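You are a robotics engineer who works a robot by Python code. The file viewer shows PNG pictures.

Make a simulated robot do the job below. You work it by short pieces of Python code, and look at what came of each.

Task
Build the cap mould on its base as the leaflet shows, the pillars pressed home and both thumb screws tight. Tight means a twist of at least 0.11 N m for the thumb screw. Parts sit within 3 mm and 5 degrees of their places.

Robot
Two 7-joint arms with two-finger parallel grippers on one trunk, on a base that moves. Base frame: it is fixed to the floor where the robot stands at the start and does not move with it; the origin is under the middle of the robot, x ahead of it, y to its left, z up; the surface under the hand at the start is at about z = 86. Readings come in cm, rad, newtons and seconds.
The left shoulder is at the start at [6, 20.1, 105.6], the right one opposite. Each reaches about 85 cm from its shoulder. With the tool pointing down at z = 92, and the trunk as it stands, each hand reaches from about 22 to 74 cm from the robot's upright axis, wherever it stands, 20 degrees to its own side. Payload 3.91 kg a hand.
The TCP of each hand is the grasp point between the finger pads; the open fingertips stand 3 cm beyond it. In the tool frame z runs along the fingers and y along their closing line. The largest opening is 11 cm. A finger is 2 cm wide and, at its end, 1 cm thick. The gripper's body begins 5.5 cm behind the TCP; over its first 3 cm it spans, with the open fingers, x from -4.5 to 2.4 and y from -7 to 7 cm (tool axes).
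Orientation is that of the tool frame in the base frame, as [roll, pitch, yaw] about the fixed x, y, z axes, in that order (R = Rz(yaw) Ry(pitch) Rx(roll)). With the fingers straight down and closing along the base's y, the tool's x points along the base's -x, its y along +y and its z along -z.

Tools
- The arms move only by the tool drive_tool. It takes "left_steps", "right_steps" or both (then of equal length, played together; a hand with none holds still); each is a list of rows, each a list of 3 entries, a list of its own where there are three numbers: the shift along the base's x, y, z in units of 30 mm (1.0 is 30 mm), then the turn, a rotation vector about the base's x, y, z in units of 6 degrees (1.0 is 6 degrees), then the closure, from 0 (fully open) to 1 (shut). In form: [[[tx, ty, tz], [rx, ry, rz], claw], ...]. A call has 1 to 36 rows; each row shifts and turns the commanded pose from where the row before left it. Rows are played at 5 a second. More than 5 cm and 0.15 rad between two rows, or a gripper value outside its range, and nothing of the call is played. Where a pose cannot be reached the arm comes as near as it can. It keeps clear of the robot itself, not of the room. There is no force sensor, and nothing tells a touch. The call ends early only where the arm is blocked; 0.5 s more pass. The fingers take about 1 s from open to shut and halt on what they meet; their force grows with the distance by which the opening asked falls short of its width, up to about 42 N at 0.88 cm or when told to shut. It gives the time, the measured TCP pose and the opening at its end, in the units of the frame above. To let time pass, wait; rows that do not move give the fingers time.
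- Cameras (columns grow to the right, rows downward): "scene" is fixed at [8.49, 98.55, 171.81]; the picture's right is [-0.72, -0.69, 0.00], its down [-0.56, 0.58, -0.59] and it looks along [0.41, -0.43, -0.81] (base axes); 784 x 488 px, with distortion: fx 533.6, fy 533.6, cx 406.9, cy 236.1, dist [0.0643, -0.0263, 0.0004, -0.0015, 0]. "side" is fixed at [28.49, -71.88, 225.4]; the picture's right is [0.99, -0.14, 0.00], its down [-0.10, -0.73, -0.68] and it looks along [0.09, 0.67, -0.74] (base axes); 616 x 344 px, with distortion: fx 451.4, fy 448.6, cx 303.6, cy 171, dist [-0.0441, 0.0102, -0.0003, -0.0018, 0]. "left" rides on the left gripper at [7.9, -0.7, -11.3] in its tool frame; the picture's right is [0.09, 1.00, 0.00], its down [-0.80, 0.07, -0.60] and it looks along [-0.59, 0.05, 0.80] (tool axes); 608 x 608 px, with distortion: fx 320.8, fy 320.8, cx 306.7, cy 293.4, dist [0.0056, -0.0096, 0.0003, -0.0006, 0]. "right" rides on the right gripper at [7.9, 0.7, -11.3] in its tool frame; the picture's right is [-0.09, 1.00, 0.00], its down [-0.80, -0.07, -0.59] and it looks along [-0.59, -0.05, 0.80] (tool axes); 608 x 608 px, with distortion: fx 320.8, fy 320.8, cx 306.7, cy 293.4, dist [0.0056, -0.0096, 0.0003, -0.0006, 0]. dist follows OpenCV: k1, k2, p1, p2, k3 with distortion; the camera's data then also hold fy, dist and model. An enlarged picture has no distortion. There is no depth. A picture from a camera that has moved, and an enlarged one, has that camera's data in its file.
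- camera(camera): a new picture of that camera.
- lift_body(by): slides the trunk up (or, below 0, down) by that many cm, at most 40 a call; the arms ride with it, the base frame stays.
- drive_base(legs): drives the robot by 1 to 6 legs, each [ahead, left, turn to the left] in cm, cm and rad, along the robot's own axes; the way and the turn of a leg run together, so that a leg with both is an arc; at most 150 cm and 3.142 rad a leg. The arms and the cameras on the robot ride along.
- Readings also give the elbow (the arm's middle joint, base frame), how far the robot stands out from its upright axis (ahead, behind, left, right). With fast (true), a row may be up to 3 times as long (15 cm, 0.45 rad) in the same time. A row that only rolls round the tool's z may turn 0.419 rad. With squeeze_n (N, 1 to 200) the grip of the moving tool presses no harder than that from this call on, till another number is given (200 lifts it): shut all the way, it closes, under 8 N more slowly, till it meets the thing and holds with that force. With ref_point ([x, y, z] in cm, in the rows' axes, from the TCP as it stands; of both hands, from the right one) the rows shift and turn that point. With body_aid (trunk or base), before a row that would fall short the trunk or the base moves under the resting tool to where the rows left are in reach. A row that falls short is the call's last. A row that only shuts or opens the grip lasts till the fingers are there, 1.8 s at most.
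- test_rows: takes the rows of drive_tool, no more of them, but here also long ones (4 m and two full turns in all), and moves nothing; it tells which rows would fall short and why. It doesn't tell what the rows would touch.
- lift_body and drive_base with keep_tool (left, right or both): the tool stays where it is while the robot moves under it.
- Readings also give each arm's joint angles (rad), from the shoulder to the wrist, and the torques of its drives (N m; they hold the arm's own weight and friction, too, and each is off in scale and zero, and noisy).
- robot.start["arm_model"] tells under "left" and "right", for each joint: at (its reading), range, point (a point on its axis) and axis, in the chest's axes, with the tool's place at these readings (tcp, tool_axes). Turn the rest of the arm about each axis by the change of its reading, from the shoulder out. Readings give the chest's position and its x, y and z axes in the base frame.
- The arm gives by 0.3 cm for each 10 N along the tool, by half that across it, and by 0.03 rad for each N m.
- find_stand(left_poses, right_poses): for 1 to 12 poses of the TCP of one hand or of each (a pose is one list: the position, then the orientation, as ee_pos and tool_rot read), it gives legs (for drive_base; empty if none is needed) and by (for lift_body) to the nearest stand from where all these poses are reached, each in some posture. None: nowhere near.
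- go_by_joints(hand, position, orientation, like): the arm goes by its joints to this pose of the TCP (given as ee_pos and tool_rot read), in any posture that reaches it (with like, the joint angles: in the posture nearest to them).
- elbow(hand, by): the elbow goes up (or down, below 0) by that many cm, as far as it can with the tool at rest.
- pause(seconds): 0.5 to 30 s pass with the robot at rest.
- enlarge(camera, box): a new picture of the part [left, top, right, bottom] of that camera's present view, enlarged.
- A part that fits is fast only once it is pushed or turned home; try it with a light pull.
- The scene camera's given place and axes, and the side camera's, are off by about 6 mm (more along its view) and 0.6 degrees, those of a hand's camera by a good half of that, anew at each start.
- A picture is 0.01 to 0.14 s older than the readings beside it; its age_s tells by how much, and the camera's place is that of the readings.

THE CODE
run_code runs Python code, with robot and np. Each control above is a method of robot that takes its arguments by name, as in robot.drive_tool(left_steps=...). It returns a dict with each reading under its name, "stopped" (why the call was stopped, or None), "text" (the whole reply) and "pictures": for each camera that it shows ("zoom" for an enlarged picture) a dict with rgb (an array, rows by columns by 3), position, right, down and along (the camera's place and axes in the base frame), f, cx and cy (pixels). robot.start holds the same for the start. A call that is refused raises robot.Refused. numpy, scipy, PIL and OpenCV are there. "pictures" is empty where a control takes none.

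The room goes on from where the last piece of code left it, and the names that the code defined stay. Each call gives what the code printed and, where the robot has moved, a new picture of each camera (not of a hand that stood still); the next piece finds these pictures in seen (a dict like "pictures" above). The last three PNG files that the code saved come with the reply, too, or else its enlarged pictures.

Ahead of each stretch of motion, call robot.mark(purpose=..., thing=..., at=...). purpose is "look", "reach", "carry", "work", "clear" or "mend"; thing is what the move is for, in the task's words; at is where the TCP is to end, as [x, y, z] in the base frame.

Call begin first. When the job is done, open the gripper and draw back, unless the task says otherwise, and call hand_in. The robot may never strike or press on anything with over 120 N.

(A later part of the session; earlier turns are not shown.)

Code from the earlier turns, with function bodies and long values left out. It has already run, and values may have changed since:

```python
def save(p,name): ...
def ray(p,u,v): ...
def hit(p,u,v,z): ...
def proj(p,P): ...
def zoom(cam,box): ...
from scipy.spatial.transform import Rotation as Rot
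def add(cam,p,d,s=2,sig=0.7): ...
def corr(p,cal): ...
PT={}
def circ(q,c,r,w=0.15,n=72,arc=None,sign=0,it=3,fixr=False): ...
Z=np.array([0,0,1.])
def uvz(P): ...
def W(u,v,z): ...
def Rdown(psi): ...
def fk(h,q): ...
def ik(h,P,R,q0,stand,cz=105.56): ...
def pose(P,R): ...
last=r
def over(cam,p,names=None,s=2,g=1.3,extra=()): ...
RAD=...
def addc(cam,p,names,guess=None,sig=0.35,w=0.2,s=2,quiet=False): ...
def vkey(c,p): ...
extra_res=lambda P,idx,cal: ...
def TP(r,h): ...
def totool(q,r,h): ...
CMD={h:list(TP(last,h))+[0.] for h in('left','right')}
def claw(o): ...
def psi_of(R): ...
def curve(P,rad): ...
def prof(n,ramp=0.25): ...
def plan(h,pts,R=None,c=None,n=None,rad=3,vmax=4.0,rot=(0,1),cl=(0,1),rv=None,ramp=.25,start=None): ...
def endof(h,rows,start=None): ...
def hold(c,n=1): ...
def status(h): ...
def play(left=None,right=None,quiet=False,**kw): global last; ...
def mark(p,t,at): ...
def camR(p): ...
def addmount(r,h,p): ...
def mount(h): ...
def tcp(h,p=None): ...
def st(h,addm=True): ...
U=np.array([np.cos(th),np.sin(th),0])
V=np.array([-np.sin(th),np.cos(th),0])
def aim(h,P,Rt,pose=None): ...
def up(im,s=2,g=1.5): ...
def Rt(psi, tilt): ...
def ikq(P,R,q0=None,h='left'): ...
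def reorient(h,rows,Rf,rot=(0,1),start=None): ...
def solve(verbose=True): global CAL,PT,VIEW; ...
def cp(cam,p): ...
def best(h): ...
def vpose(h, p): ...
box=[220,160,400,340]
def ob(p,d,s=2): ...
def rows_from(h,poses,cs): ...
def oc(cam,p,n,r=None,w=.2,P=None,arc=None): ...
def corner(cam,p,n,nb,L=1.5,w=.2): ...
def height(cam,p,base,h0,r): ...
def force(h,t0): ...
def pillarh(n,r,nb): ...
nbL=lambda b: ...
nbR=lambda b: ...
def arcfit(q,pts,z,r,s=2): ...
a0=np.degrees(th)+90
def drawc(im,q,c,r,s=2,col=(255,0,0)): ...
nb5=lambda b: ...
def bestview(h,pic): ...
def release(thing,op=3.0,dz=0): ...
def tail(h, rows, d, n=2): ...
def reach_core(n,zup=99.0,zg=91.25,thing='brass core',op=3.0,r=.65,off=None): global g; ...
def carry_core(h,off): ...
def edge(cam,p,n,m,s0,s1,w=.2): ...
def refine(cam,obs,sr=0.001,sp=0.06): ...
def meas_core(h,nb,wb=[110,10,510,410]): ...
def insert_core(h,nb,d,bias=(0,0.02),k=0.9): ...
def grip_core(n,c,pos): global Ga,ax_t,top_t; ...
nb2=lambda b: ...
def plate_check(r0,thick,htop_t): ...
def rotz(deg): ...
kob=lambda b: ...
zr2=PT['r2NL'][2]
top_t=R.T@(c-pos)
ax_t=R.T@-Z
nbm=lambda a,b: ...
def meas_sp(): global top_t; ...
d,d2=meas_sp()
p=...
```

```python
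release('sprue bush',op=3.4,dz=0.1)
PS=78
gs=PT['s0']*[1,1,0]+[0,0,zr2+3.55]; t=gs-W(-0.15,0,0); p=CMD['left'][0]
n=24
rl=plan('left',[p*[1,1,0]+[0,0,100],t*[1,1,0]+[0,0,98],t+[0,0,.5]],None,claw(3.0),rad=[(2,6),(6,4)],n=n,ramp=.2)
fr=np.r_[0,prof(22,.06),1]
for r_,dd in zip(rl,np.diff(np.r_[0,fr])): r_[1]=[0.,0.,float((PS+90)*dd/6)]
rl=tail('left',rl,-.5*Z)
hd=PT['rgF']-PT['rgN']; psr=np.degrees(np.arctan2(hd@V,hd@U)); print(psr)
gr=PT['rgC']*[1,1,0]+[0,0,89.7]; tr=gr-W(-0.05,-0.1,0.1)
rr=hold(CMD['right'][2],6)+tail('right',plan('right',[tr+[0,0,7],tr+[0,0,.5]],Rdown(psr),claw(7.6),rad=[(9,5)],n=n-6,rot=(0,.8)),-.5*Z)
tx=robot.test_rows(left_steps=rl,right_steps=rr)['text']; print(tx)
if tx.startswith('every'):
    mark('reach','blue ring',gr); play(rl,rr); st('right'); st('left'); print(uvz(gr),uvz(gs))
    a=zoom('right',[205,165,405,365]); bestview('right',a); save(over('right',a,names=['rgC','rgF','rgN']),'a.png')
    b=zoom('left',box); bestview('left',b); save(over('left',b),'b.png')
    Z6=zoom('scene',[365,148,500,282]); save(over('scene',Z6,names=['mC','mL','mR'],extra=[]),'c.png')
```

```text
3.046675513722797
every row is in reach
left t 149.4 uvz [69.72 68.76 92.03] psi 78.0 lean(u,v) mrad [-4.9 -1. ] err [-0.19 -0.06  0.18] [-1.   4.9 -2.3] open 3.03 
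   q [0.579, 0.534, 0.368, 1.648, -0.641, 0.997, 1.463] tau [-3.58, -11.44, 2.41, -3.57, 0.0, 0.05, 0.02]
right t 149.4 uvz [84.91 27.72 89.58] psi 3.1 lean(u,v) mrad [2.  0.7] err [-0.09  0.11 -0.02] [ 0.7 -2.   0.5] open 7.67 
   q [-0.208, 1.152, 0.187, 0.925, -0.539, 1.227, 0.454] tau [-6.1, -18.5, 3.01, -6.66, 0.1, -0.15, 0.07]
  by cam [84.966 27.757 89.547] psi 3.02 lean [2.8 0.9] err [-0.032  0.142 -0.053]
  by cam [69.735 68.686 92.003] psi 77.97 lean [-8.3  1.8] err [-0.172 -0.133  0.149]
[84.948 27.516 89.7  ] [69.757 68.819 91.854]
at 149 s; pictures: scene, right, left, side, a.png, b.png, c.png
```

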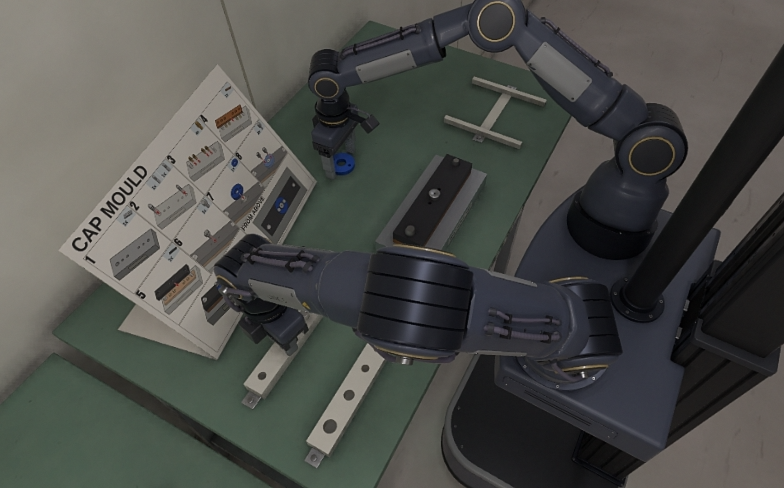

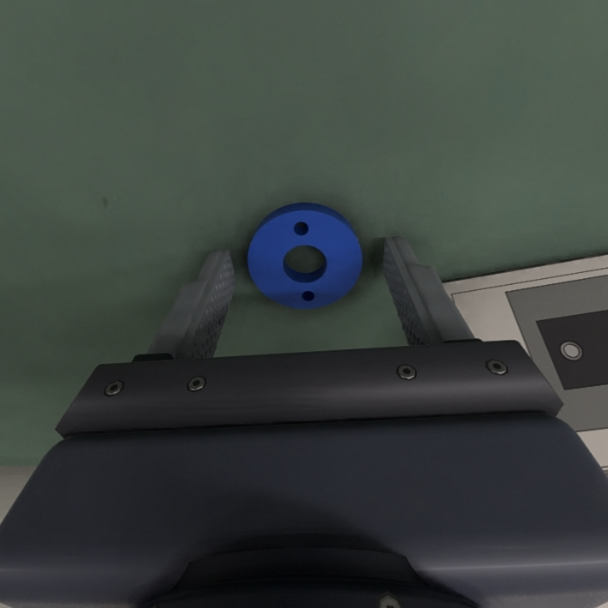

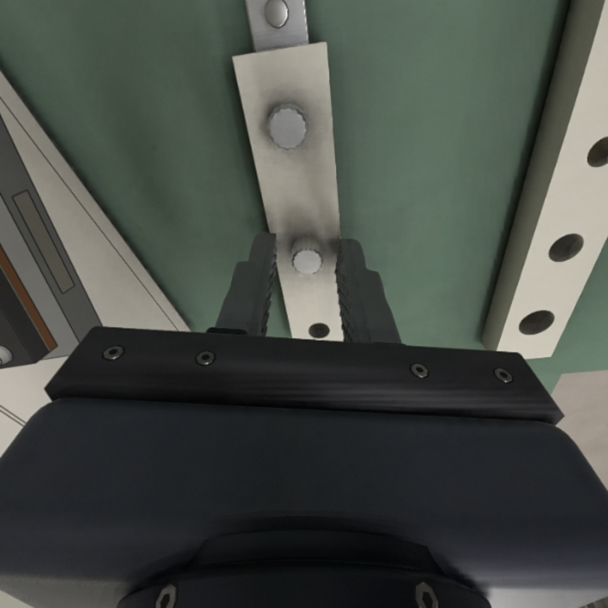

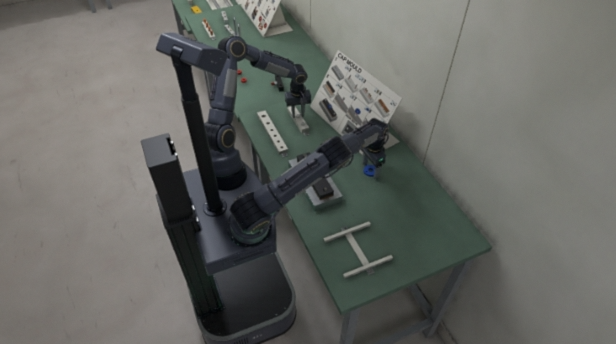

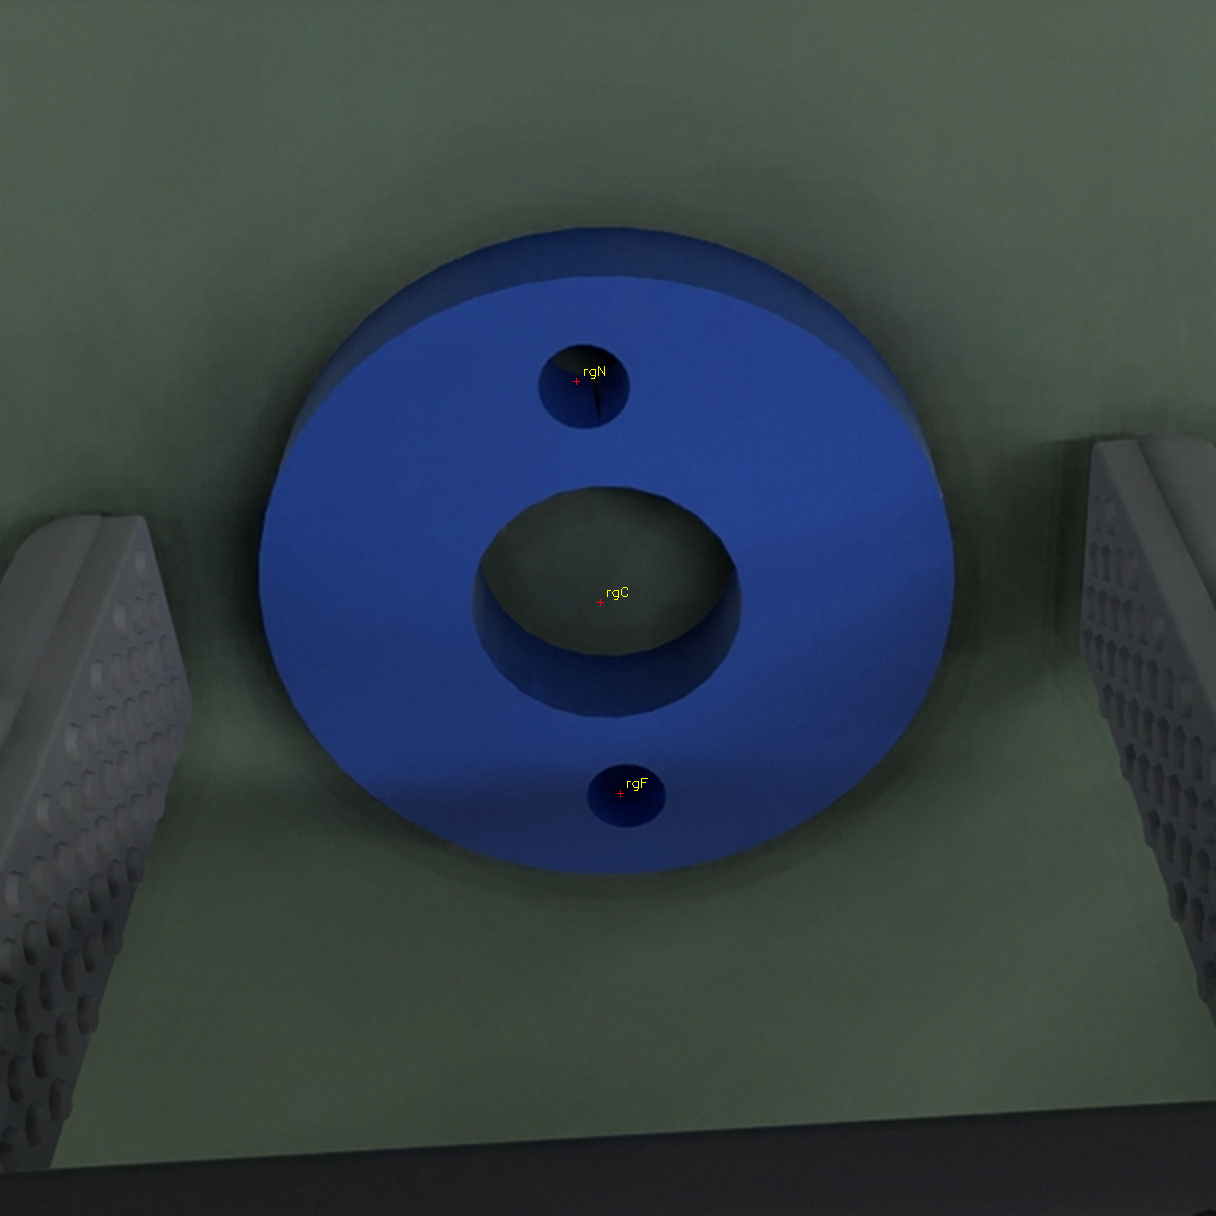

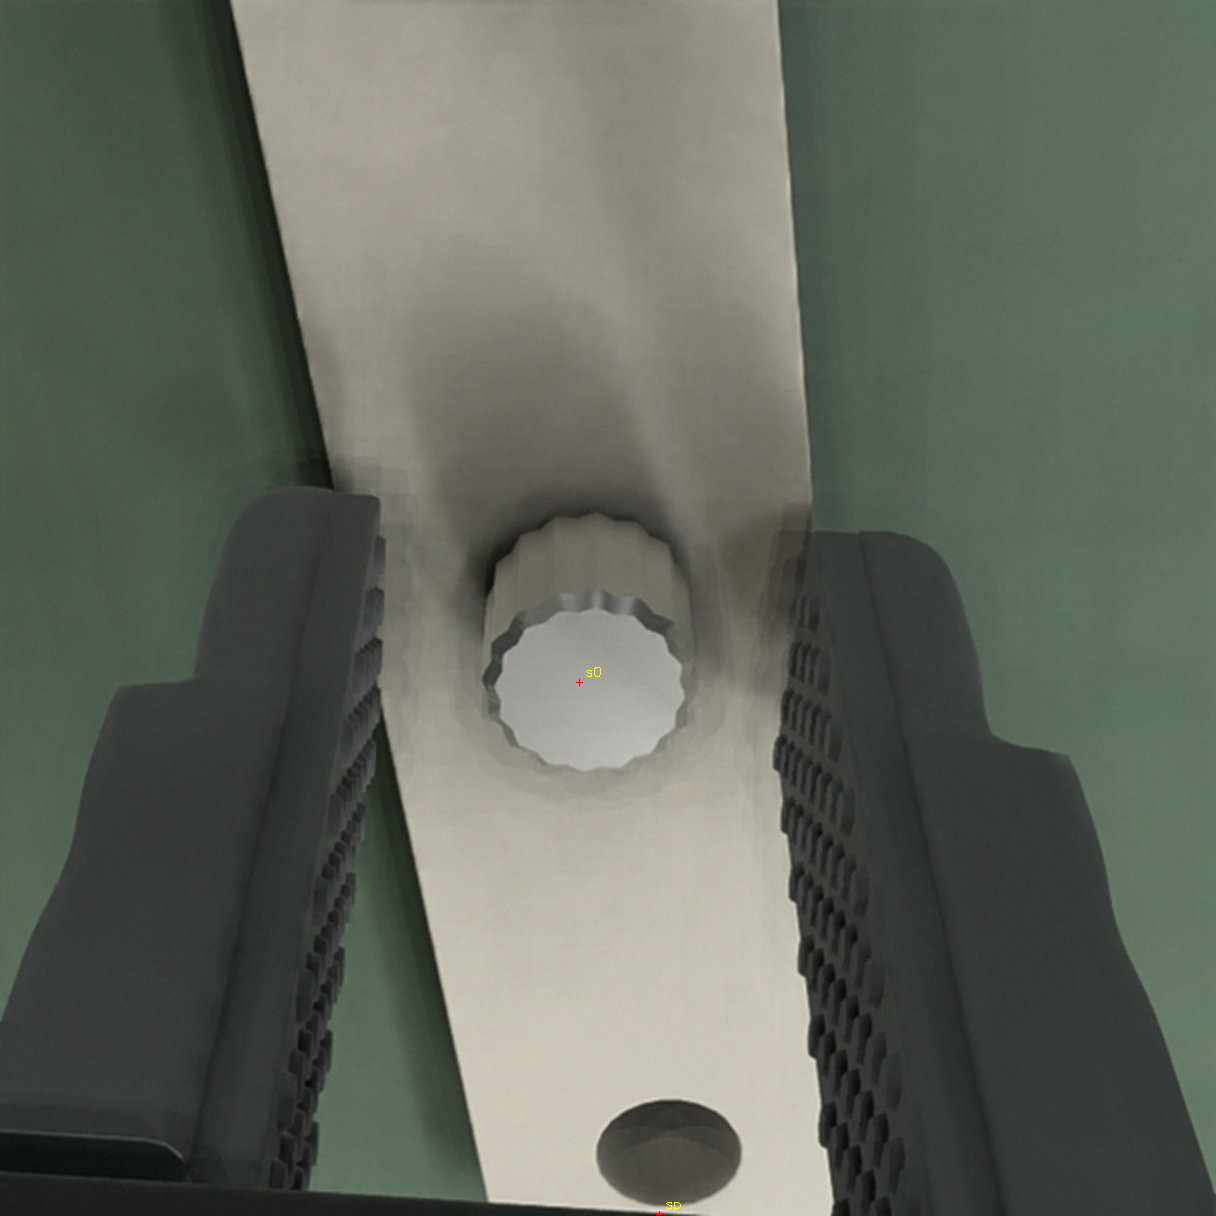

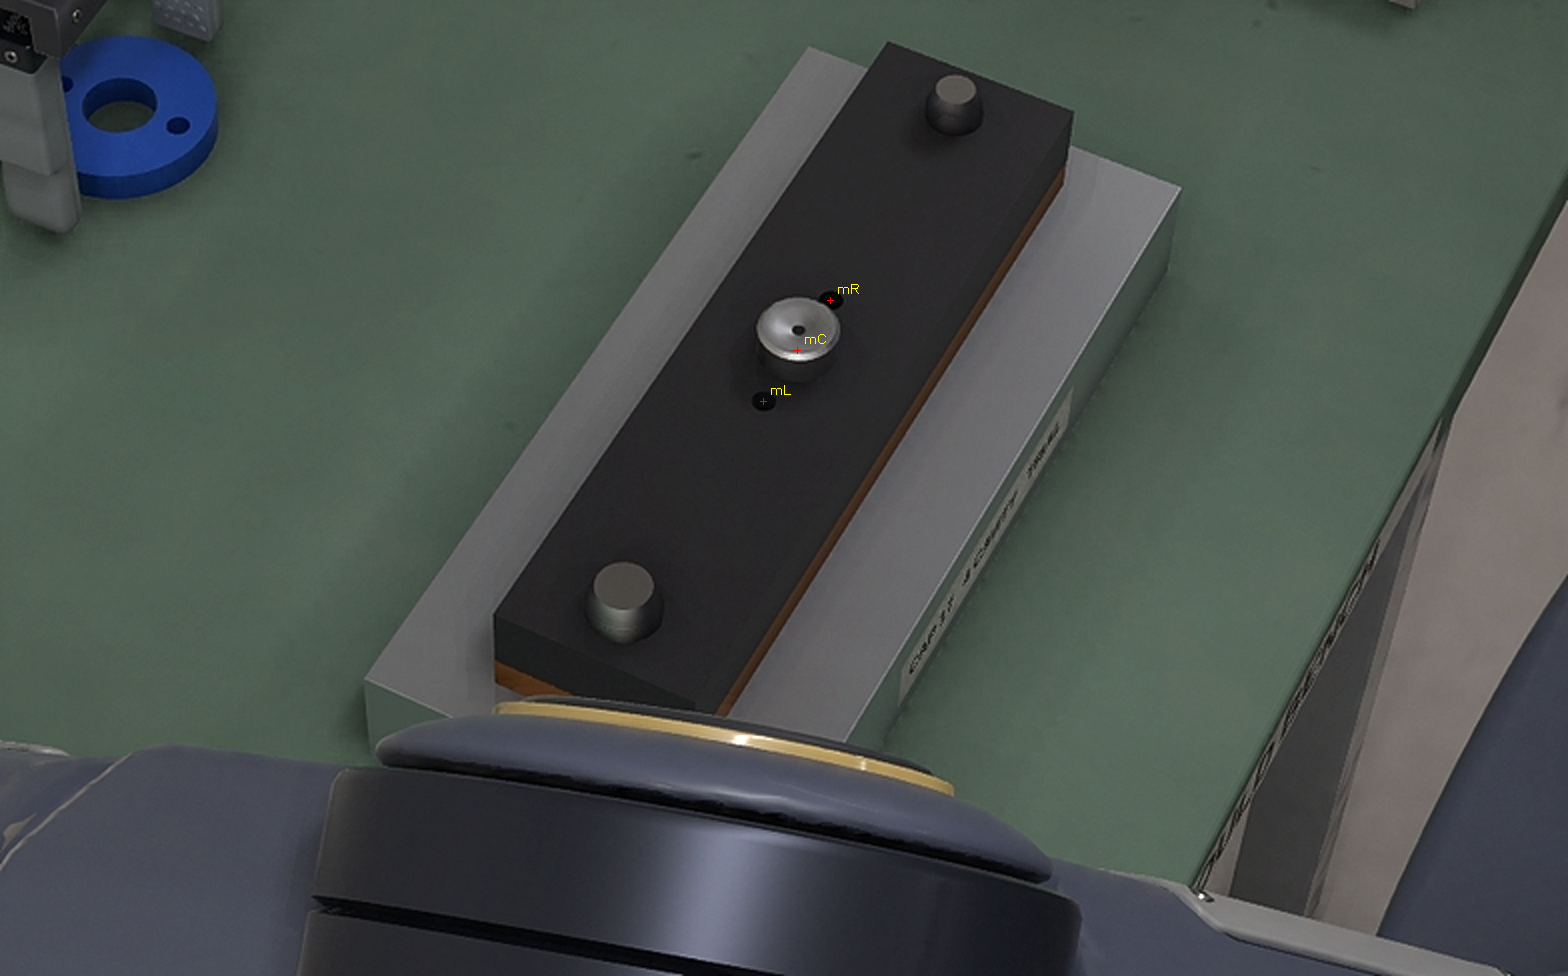

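```python
q=cp('scene',Z6); c,rr_,e=circ(q,PT['mC']+Z*1.0,.98,w=.08); print('bush top',uvz(c-PT['mC']),rr_,e); BUSH=c
rb=[205,165,405,365]
def ring_in(pic,guess,z):
    q=cp('right',pic); pos,R=vpose('right',pic); ex=R[:,0]*[1,1,0]; ex/=np.linalg.norm(ex); g_=guess*[1,1,0]+Z*z
    co,ro,e0=circ(q,g_,2.9,w=.2,n=120); ci,ri,e1=circ(q,co,1.13,w=.08)
    cn,rn,e2=circ(q,co+2*ex,.35,w=.1); cf,rf,e3=circ(q,co-2*ex,.35,w=.1)
    print('r',np.round([ro,ri,rn,rf],3),'e',np.round([e0,e1,e2,e3],3),'pitch',np.linalg.norm(cn-cf).round(3),'centres',uvz(ci-co),uvz((cn+cf)/2-co))
    return (cn+cf)/2,cn,cf,pos,R
a=zoom('right',rb); bestview('right',a)
c,cn,cf,pos,R=ring_in(a,PT['rgC'],PT['rgC'][2]); print('ring in tool',R.T@(c-pos),np.degrees(np.arctan2((cn-cf)@R[:,1],(cn-cf)@R[:,0])),uvz(pos))
d=c-pos+R@np.array([0,0.07,0]); d[2]=89.2-pos[2]; print(uvz(d))
p=CMD['right'][0]; mark('reach','blue ring',pos+d)
play(right=plan('right',[p+d],c=claw(6.9),n=2)+hold(1.0)); st('right')
Ra=zoom('right',rb); bestview('right',Ra)
c,cn,cf,pos,R=ring_in(Ra,pos+d-R@np.array([0,0.07,0]),PT['rgC'][2]); rg_t=R.T@(c-pos); rn_t=R.T@(cn-pos); rf_t=R.T@(cf-pos); ang=np.degrees(np.arctan2((cn-cf)@R[:,1],(cn-cf)@R[:,0])); print('ring in tool',rg_t,ang,uvz(pos))
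im=up(Ra['rgb'],1.5,1.6); q=cp('right',Ra)
for c_,r_ in((c,2.9),(c,1.13),(cn,.35),(cf,.35)): drawc(im,q,c_,r_,1.5)
save(im,'a.png')
```

```text
bush top [ 0.024 -0.017  1.   ] 0.9956607483751895 0.02277889265554056
r [2.887 1.126 0.353 0.353] e [0.003 0.003 0.002 0.003] pitch 3.983 centres [ 0.002 -0.     0.   ] [ 0.001 -0.001  0.   ]
ring in tool [-0.035 -0.173  2.602] -0.03880463482857531 [84.938 27.739 89.564]
[ 0.047 -0.099 -0.364]
right t 150.9 uvz [84.98 27.5  89.41] psi 3.1 lean(u,v) mrad [-0.8 -3.6] err [-0.06 -0.01  0.17] [-3.6  0.8  0.5] open 5.63 
   q [-0.206, 1.162, 0.183, 0.915, -0.539, 1.23, 0.449] tau [-6.24, -18.59, 2.94, -6.88, 0.11, -0.19, 0.09]
  by cam [84.999 27.472 89.308] psi 3.06 lean [-1.4 -3.6] err [-0.046 -0.045  0.073]
r [2.908 1.135 0.356 0.355] e [0.005 0.003 0.002 0.002] pitch 4.009 centres [0.002 0.001 0.   ] [0.001 0.003 0.   ]
ring in tool [-0.077 -0.037  2.397] -0.019456121908308643 [84.99  27.488 89.359]
at 151 s; pictures: scene, right, side, a.png
```

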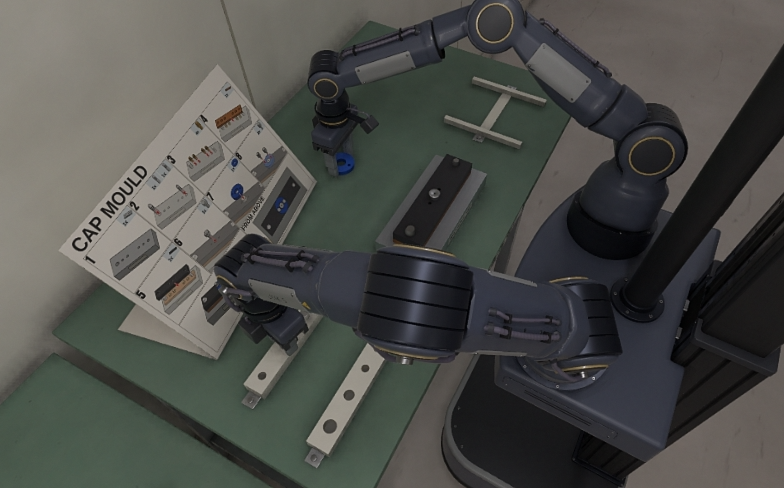

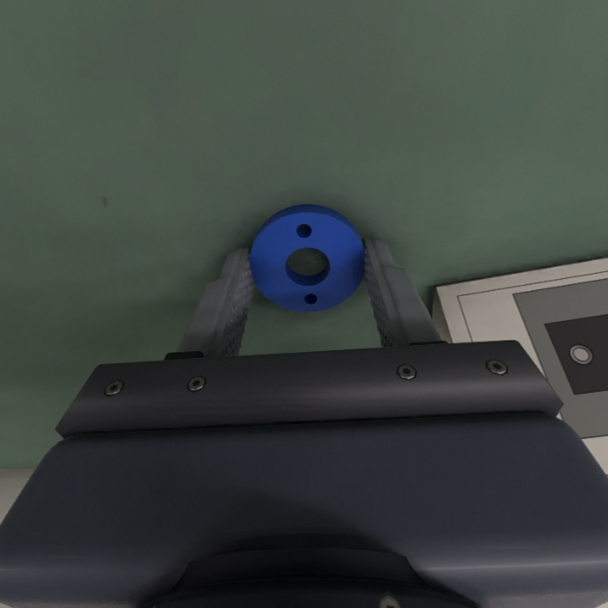

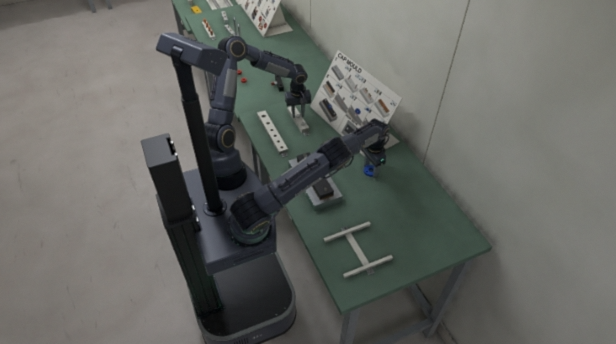

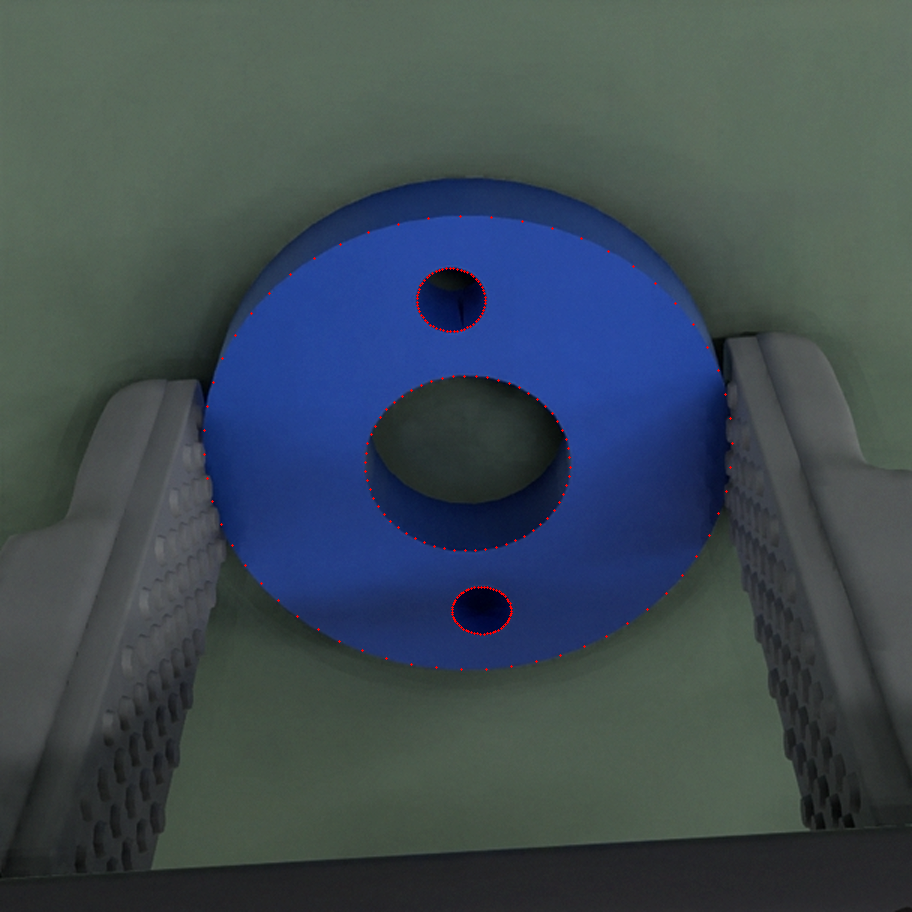

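```python
camt=totool(cp('right',Ra),{'right_ee_pos':pos,'right_tool_rot':Rot.from_matrix(R).as_euler('xyz')},'right')['position']
rg_t=camt+(rg_t-camt)*2.9/2.908; print(rg_t)
hv=PT['mC']+Z*(1.0+0.5+1.0+rg_t[2])-Rdown(90)@(rg_t*[1,1,0]); t=hv-W(-0.07,-0.13,0.1); p=CMD['right'][0]
rows=tail('right',plan('right',[p*[1,1,0]+[0,0,99.5],t*[1,1,0]+[0,0,99.5],t+[0,0,.4]],rotz(0.25)@Rdown(90),rad=[(7,7),(5,1.6)],vmax=3.4,rot=(.15,.9)),-.4*Z)
tx=robot.test_rows(right_steps=rows)['text']; print(tx,len(rows))
if tx.startswith('every'):
    mark('carry','blue ring',hv); play(right=rows); st('right')
    a=zoom('right',rb); b=zoom('right',[100,0,500,400]); bestview('right',b)
    save(up(a['rgb'],2,1.8),'a.png'); save(over('right',b,s=1.5,g=1.6,names=['mC','mL','mR','h5']),'b.png')
    Zs=zoom('scene',[370,155,500,236]); save(up(Zs['rgb'],2,1.5),'c.png')
```

```text
[-0.054 -0.035  2.359]
every row is in reach 16
right t 154.5 uvz [60.72 30.78 97.34] psi 90.3 lean(u,v) mrad [-4.6  1. ] err [-0.07 -0.13  0.03] [1.  4.6 0.5] open 5.63 
   q [-0.159, 0.635, 0.585, 1.859, -0.688, 1.096, -0.464] tau [-3.13, -11.17, 3.84, -6.21, 0.15, -0.17, 0.08]
  by cam [60.892 30.822 97.525] psi 90.31 lean [-4.2  1.6] err [ 0.109 -0.096  0.214]
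at 154 s; pictures: scene, right, side, a.png, b.png, c.png
```

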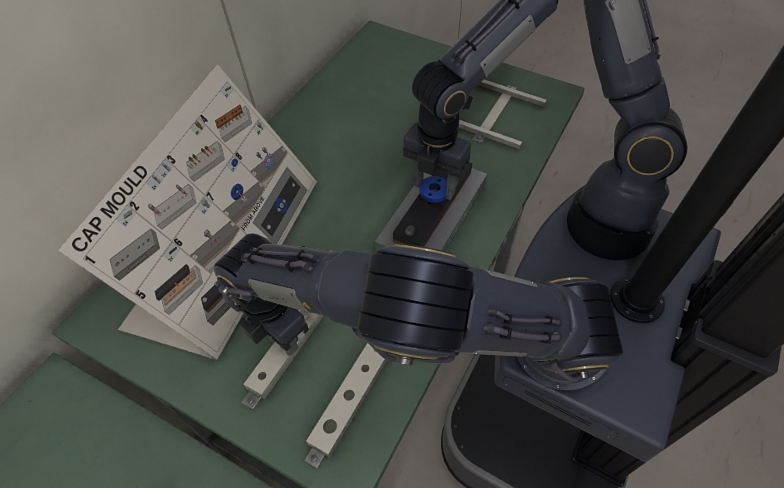

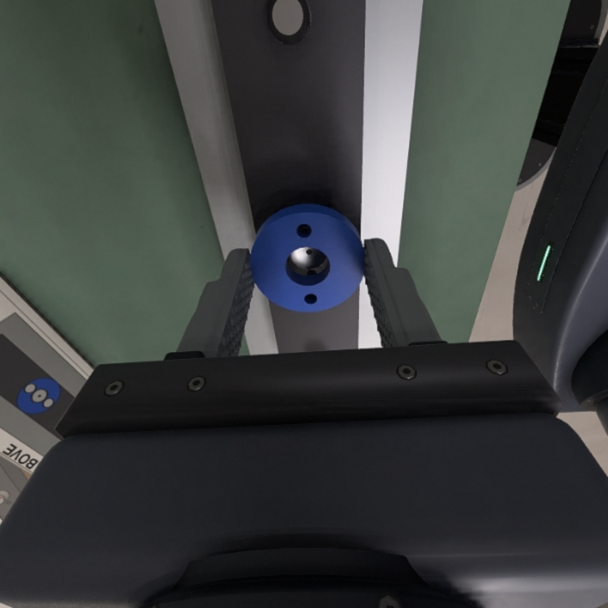

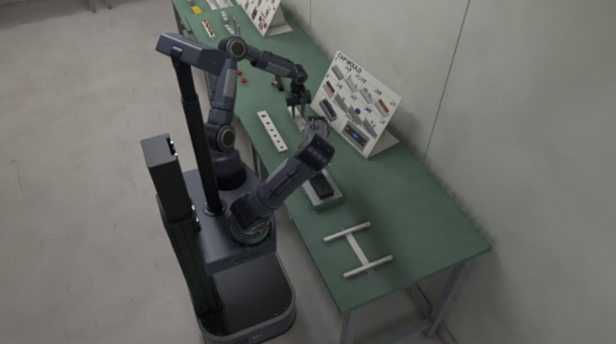

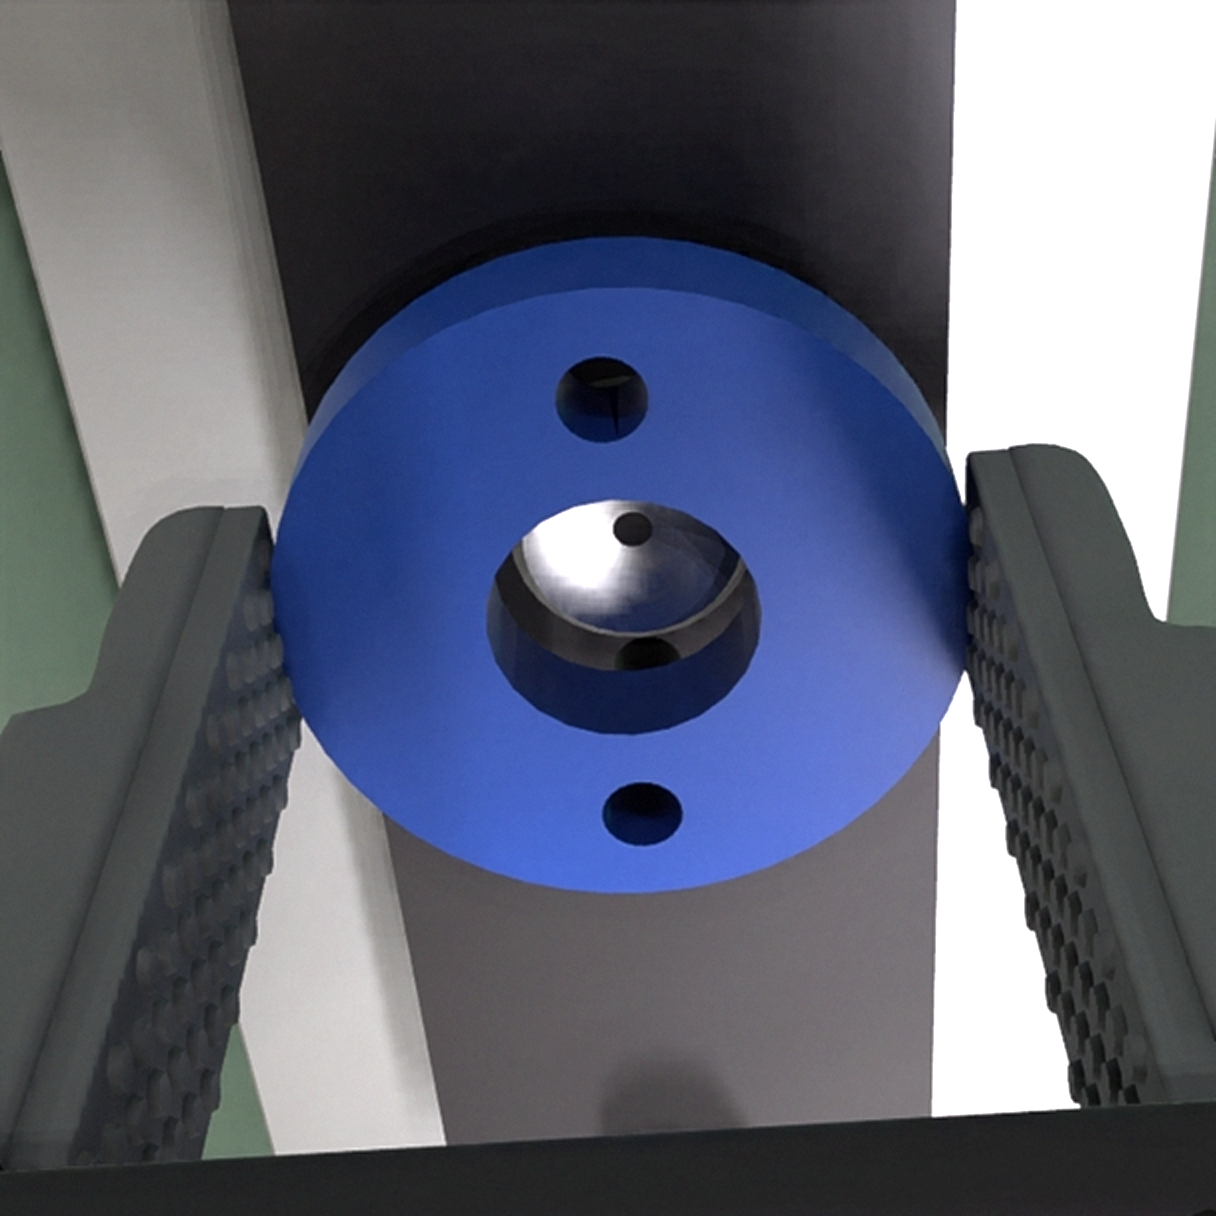

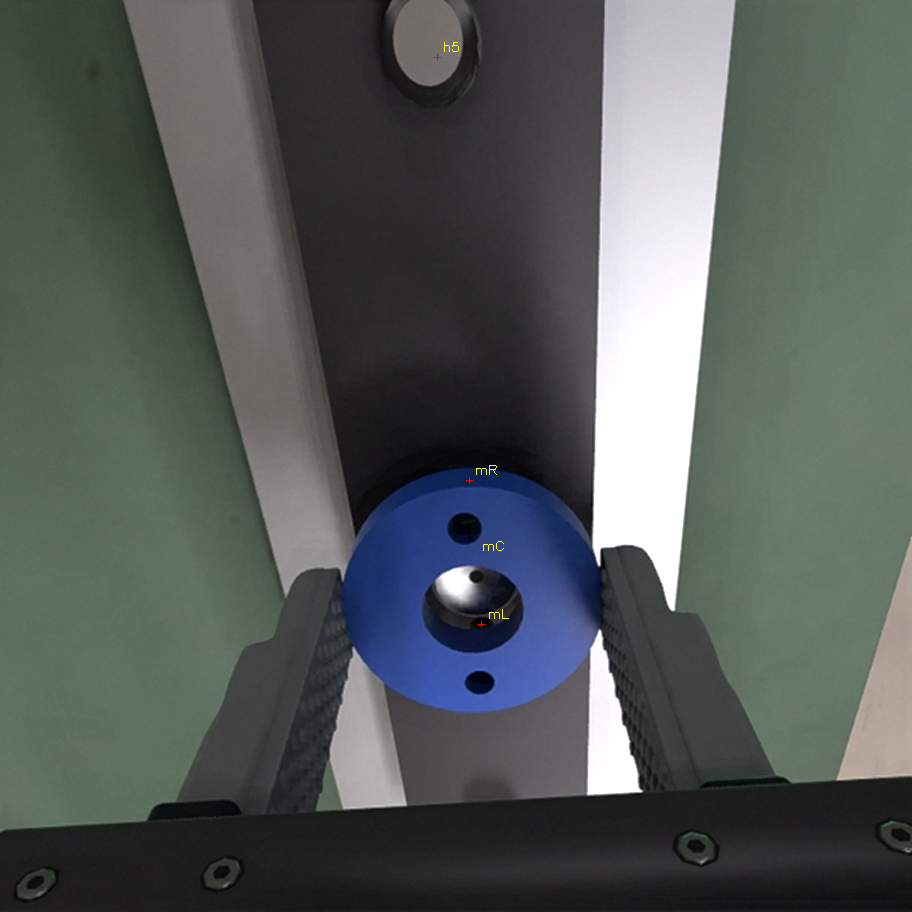

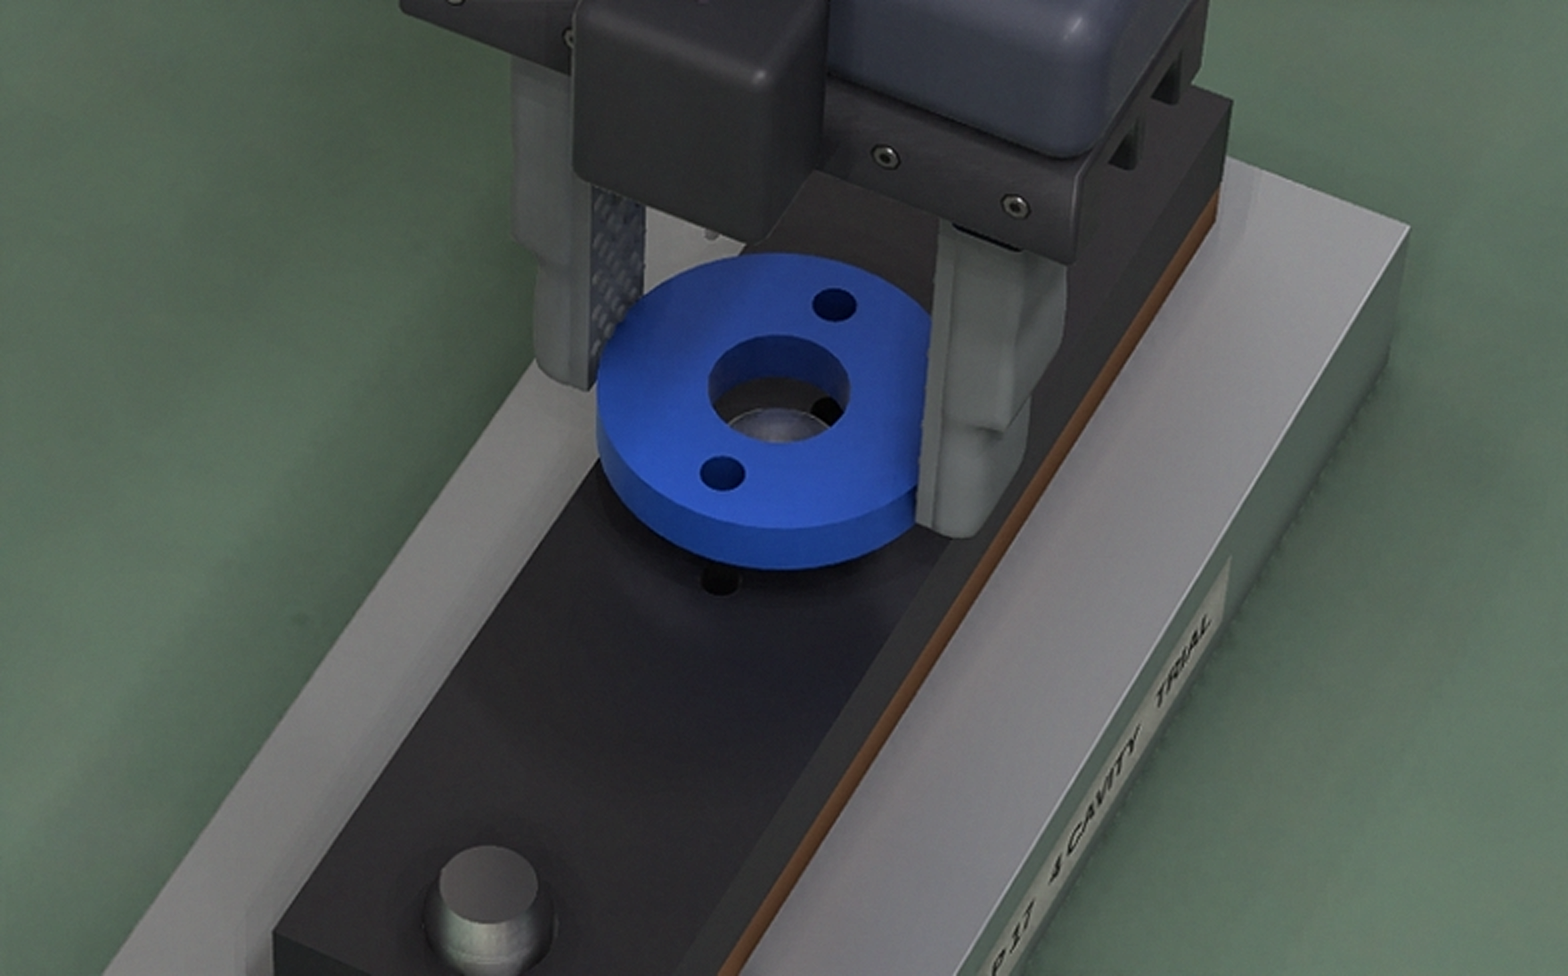

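```python
def tri(rays):
    A_=sum(np.eye(3)-np.outer(d,d) for o,d in rays); return np.linalg.solve(A_,sum((np.eye(3)-np.outer(d,d))@o for o,d in rays))
def unit(v): return v/np.linalg.norm(v)
def meas_ring():
    a=zoom('right',rb); b=zoom('right',[100,0,500,400]); bestview('right',b); Zs=zoom('scene',[370,155,500,236])
    refine('right',edge('right',b,'bNR','bNL',4,10)+edge('right',b,'bFR','bFL',4,10)+oc('right',b,'h5',P=PT['h5']+[0,0,4.02],r=.55,w=.2,arc=(a0-100,a0+100)))
    pos,R=vpose('right',a); g_=pos+R@rg_t; c,cn,cf,pos,R=ring_in(a,g_,g_[2]); q=cp('right',a); qs=cp('scene',Zs)
    sc,r1,e=circ(qs,c,1.13,w=.15); sn,_,_=circ(qs,sc+(cn-c),.35,w=.1); sf,_,_=circ(qs,sc+(cf-c),.35,w=.1)
    X=[tri([(q['position'],unit(A1-q['position'])),(qs['position'],unit(A2-qs['position']))]) for A1,A2 in((c,sc),(cn,sn),(cf,sf))]
    print('hand',uvz(c-PT['mC']),'scene',uvz(sc-PT['mC']),'tri',uvz(X[0]-PT['mC']),'holes',uvz(X[1]-PT['mR']),uvz(X[2]-PT['mL']))
    an=[np.degrees(np.arctan2(-(B_-A_)@U,(B_-A_)@V)) for A_,B_ in((cn,cf),(sn,sf))]; print('angle',np.round(an,2))
    save(drawc(up(Zs['rgb'],1.5,1.5),qs,sc,1.13,1.5),'c.png')
    return uvz(X[0]-PT['mC']),np.mean(an)
d,an=meas_ring()
```

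```text
view [ 0.098 -0.161  0.068] [0.2 1.  0.4] res [-0.1  0.2  1.8  0.3 -1.  -0. ]
r [2.902 1.133 0.355 0.353] e [0.005 0.004 0.002 0.003] pitch 4.008 centres [ 0.005 -0.003  0.   ] [ 0.005 -0.     0.   ]
hand [ 0.051 -0.04   2.462] scene [ 0.099 -0.089  2.462] tri [ 0.067 -0.059  2.501] holes [ 0.075 -0.06   2.503] [ 0.057 -0.058  2.499]
angle [0.32 0.22]
at 154 s; pictures: c.png
```

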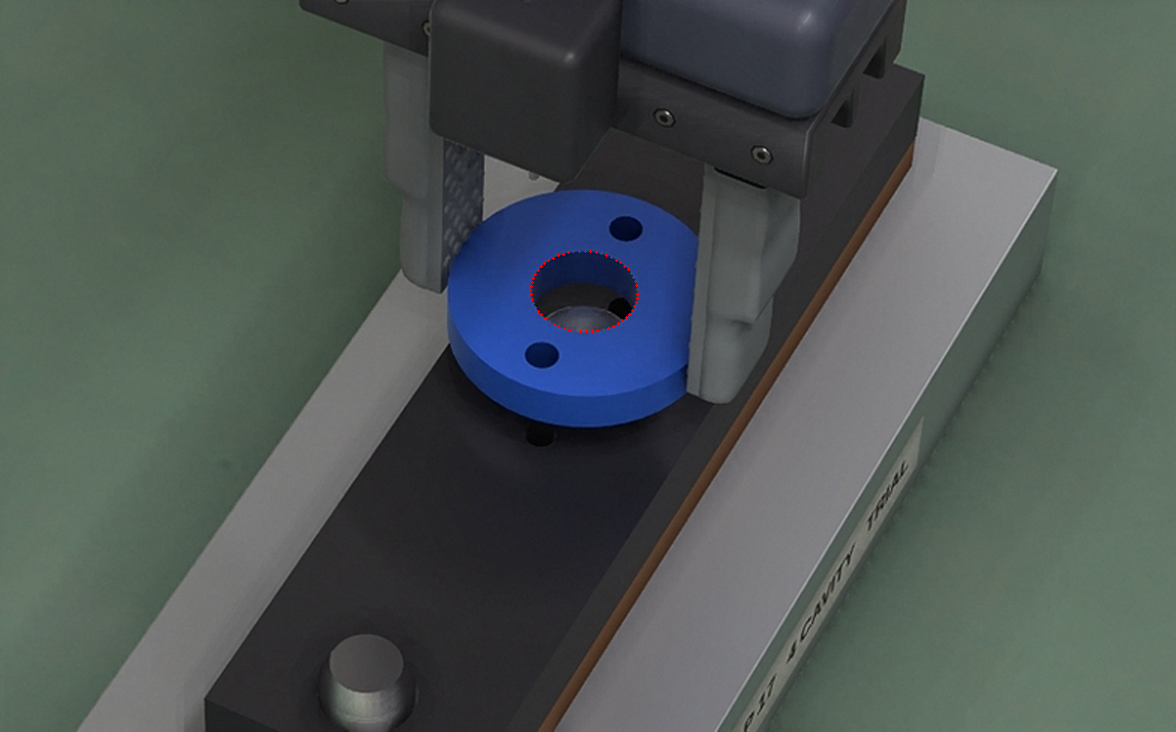

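```python
mark('carry','blue ring',PT['mC']+[0,0,3.35]); p,R0_,_=CMD['right']
play(right=plan('right',[p+W(-0.06,0.055,-0.33)],rotz(-0.25)@R0_,n=2),quiet=True)
d,an=meas_ring()
if np.hypot(*d[:2])<0.11:
    t0=np.array(last['right_joint torques']); p,R0_,_=CMD['right']; k=.7
    rows=plan('right',[p-W(k*d[0],k*d[1],0.08)],rotz(-0.7*an)@R0_,n=1); rows=tail('right',rows,-Z*(d[2]-1.0-0.08+0.15),n=5)
    play(right=rows); force('right',t0); d,an=meas_ring(); save(up(zoom('right',rb)['rgb'],1.5,1.8),'a.png')
```

```text
view [-0.085 -0.045  0.03 ] [0.2 0.5 0.1] res [ 0.6 -0.2  1.2  0.4 -2.5  0.1]
r [2.903 1.134 0.356 0.353] e [0.004 0.004 0.002 0.003] pitch 4.009 centres [ 0.004 -0.005  0.   ] [ 0.003 -0.     0.   ]
hand [-0.144  0.058  2.077] scene [-0.073 -0.024  2.077] tri [-0.122  0.026  2.142] holes [-0.115  0.028  2.145] [-0.127  0.026  2.138]
angle [0.27 0.13]
at 155 s; pictures: scene, right, side, c.png
```

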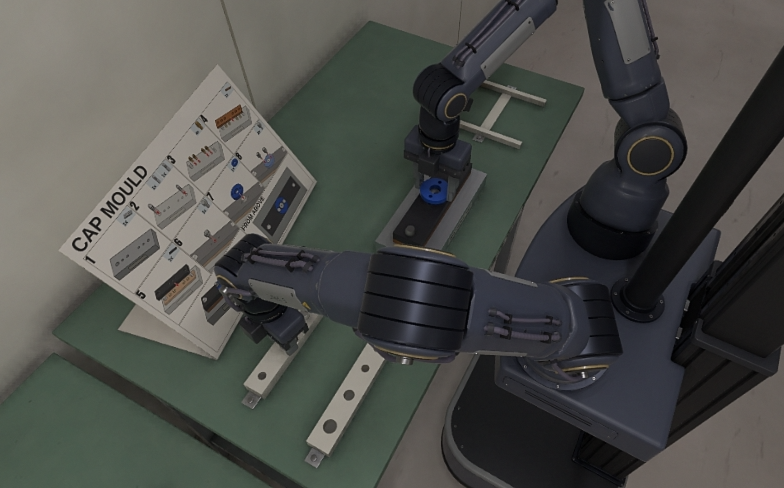

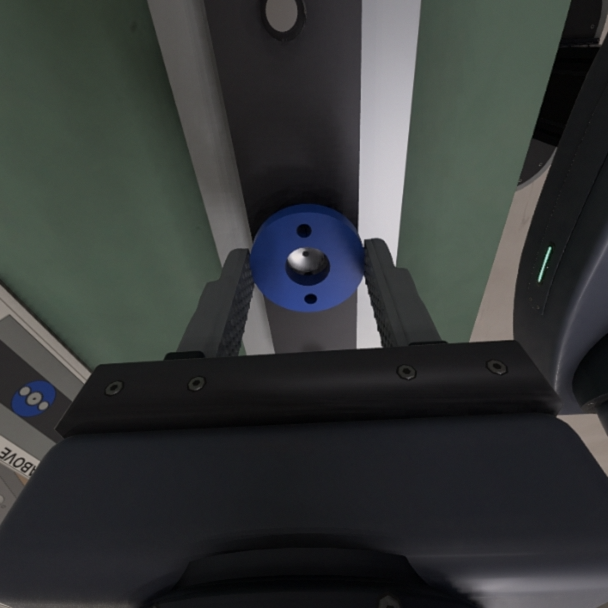

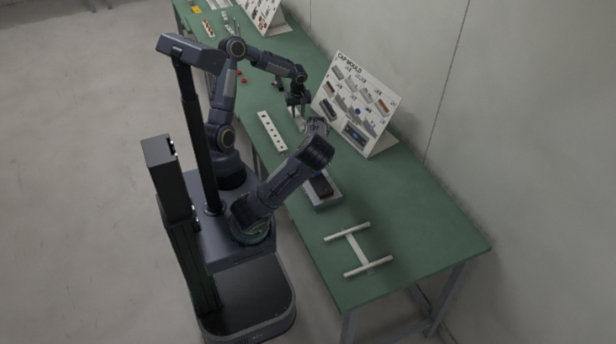

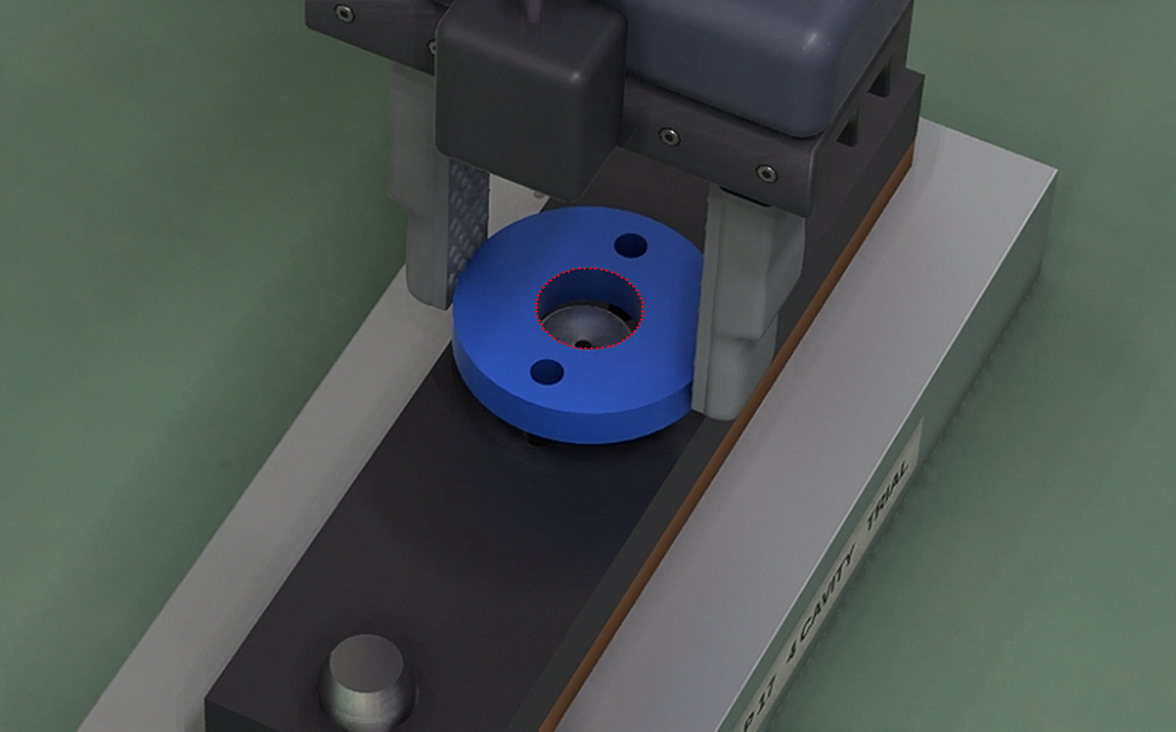

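```python
t0=np.array(last['right_joint torques']); p,R0_,_=CMD['right']
mark('carry','blue ring',PT['mC']+[0,0,3.35])
rows=plan('right',[p+W(0.10,-0.02,-0.06)],rotz(-0.1)@R0_,n=1); rows=tail('right',rows,-Z*(1.14-0.06+0.15),n=5)
play(right=rows); force('right',t0); d,an=meas_ring(); save(up(zoom('right',rb)['rgb'],1.5,1.8),'a.png')
```

```text
right t 156.6 uvz [60.76 30.83 95.94] psi 90.0 lean(u,v) mrad [-2.6 -0. ] err [-0.06 -0.12  0.25] [0.  2.6 2.6] open 5.63 
   q [-0.164, 0.663, 0.564, 1.874, -0.714, 1.058, -0.443] tau [-3.9, -10.77, 3.43, -5.12, 0.04, -0.48, 0.11]
  force on thing (ahead,left,up) [-0.7  0.  -1.5] moment [ 0.16 -0.25 -0.03]
view [-0.078 -0.047  0.044] [0.2 0.5 0.1] res [ 0.5 -0.1  1.2  0.4 -2.1  0.1]
r [2.901 1.132 0.355 0.353] e [0.004 0.004 0.002 0.003] pitch 4.003 centres [ 0.003 -0.001  0.   ] [0.002 0.    0.   ]
hand [0.037 0.064 0.942] scene [0.099 0.052 0.942] tri [0.064 0.063 0.958] holes [0.053 0.036 1.009] [0.044 0.029 0.996]
angle [0.14 0.18]
at 157 s; pictures: scene, right, side, c.png, a.png
```

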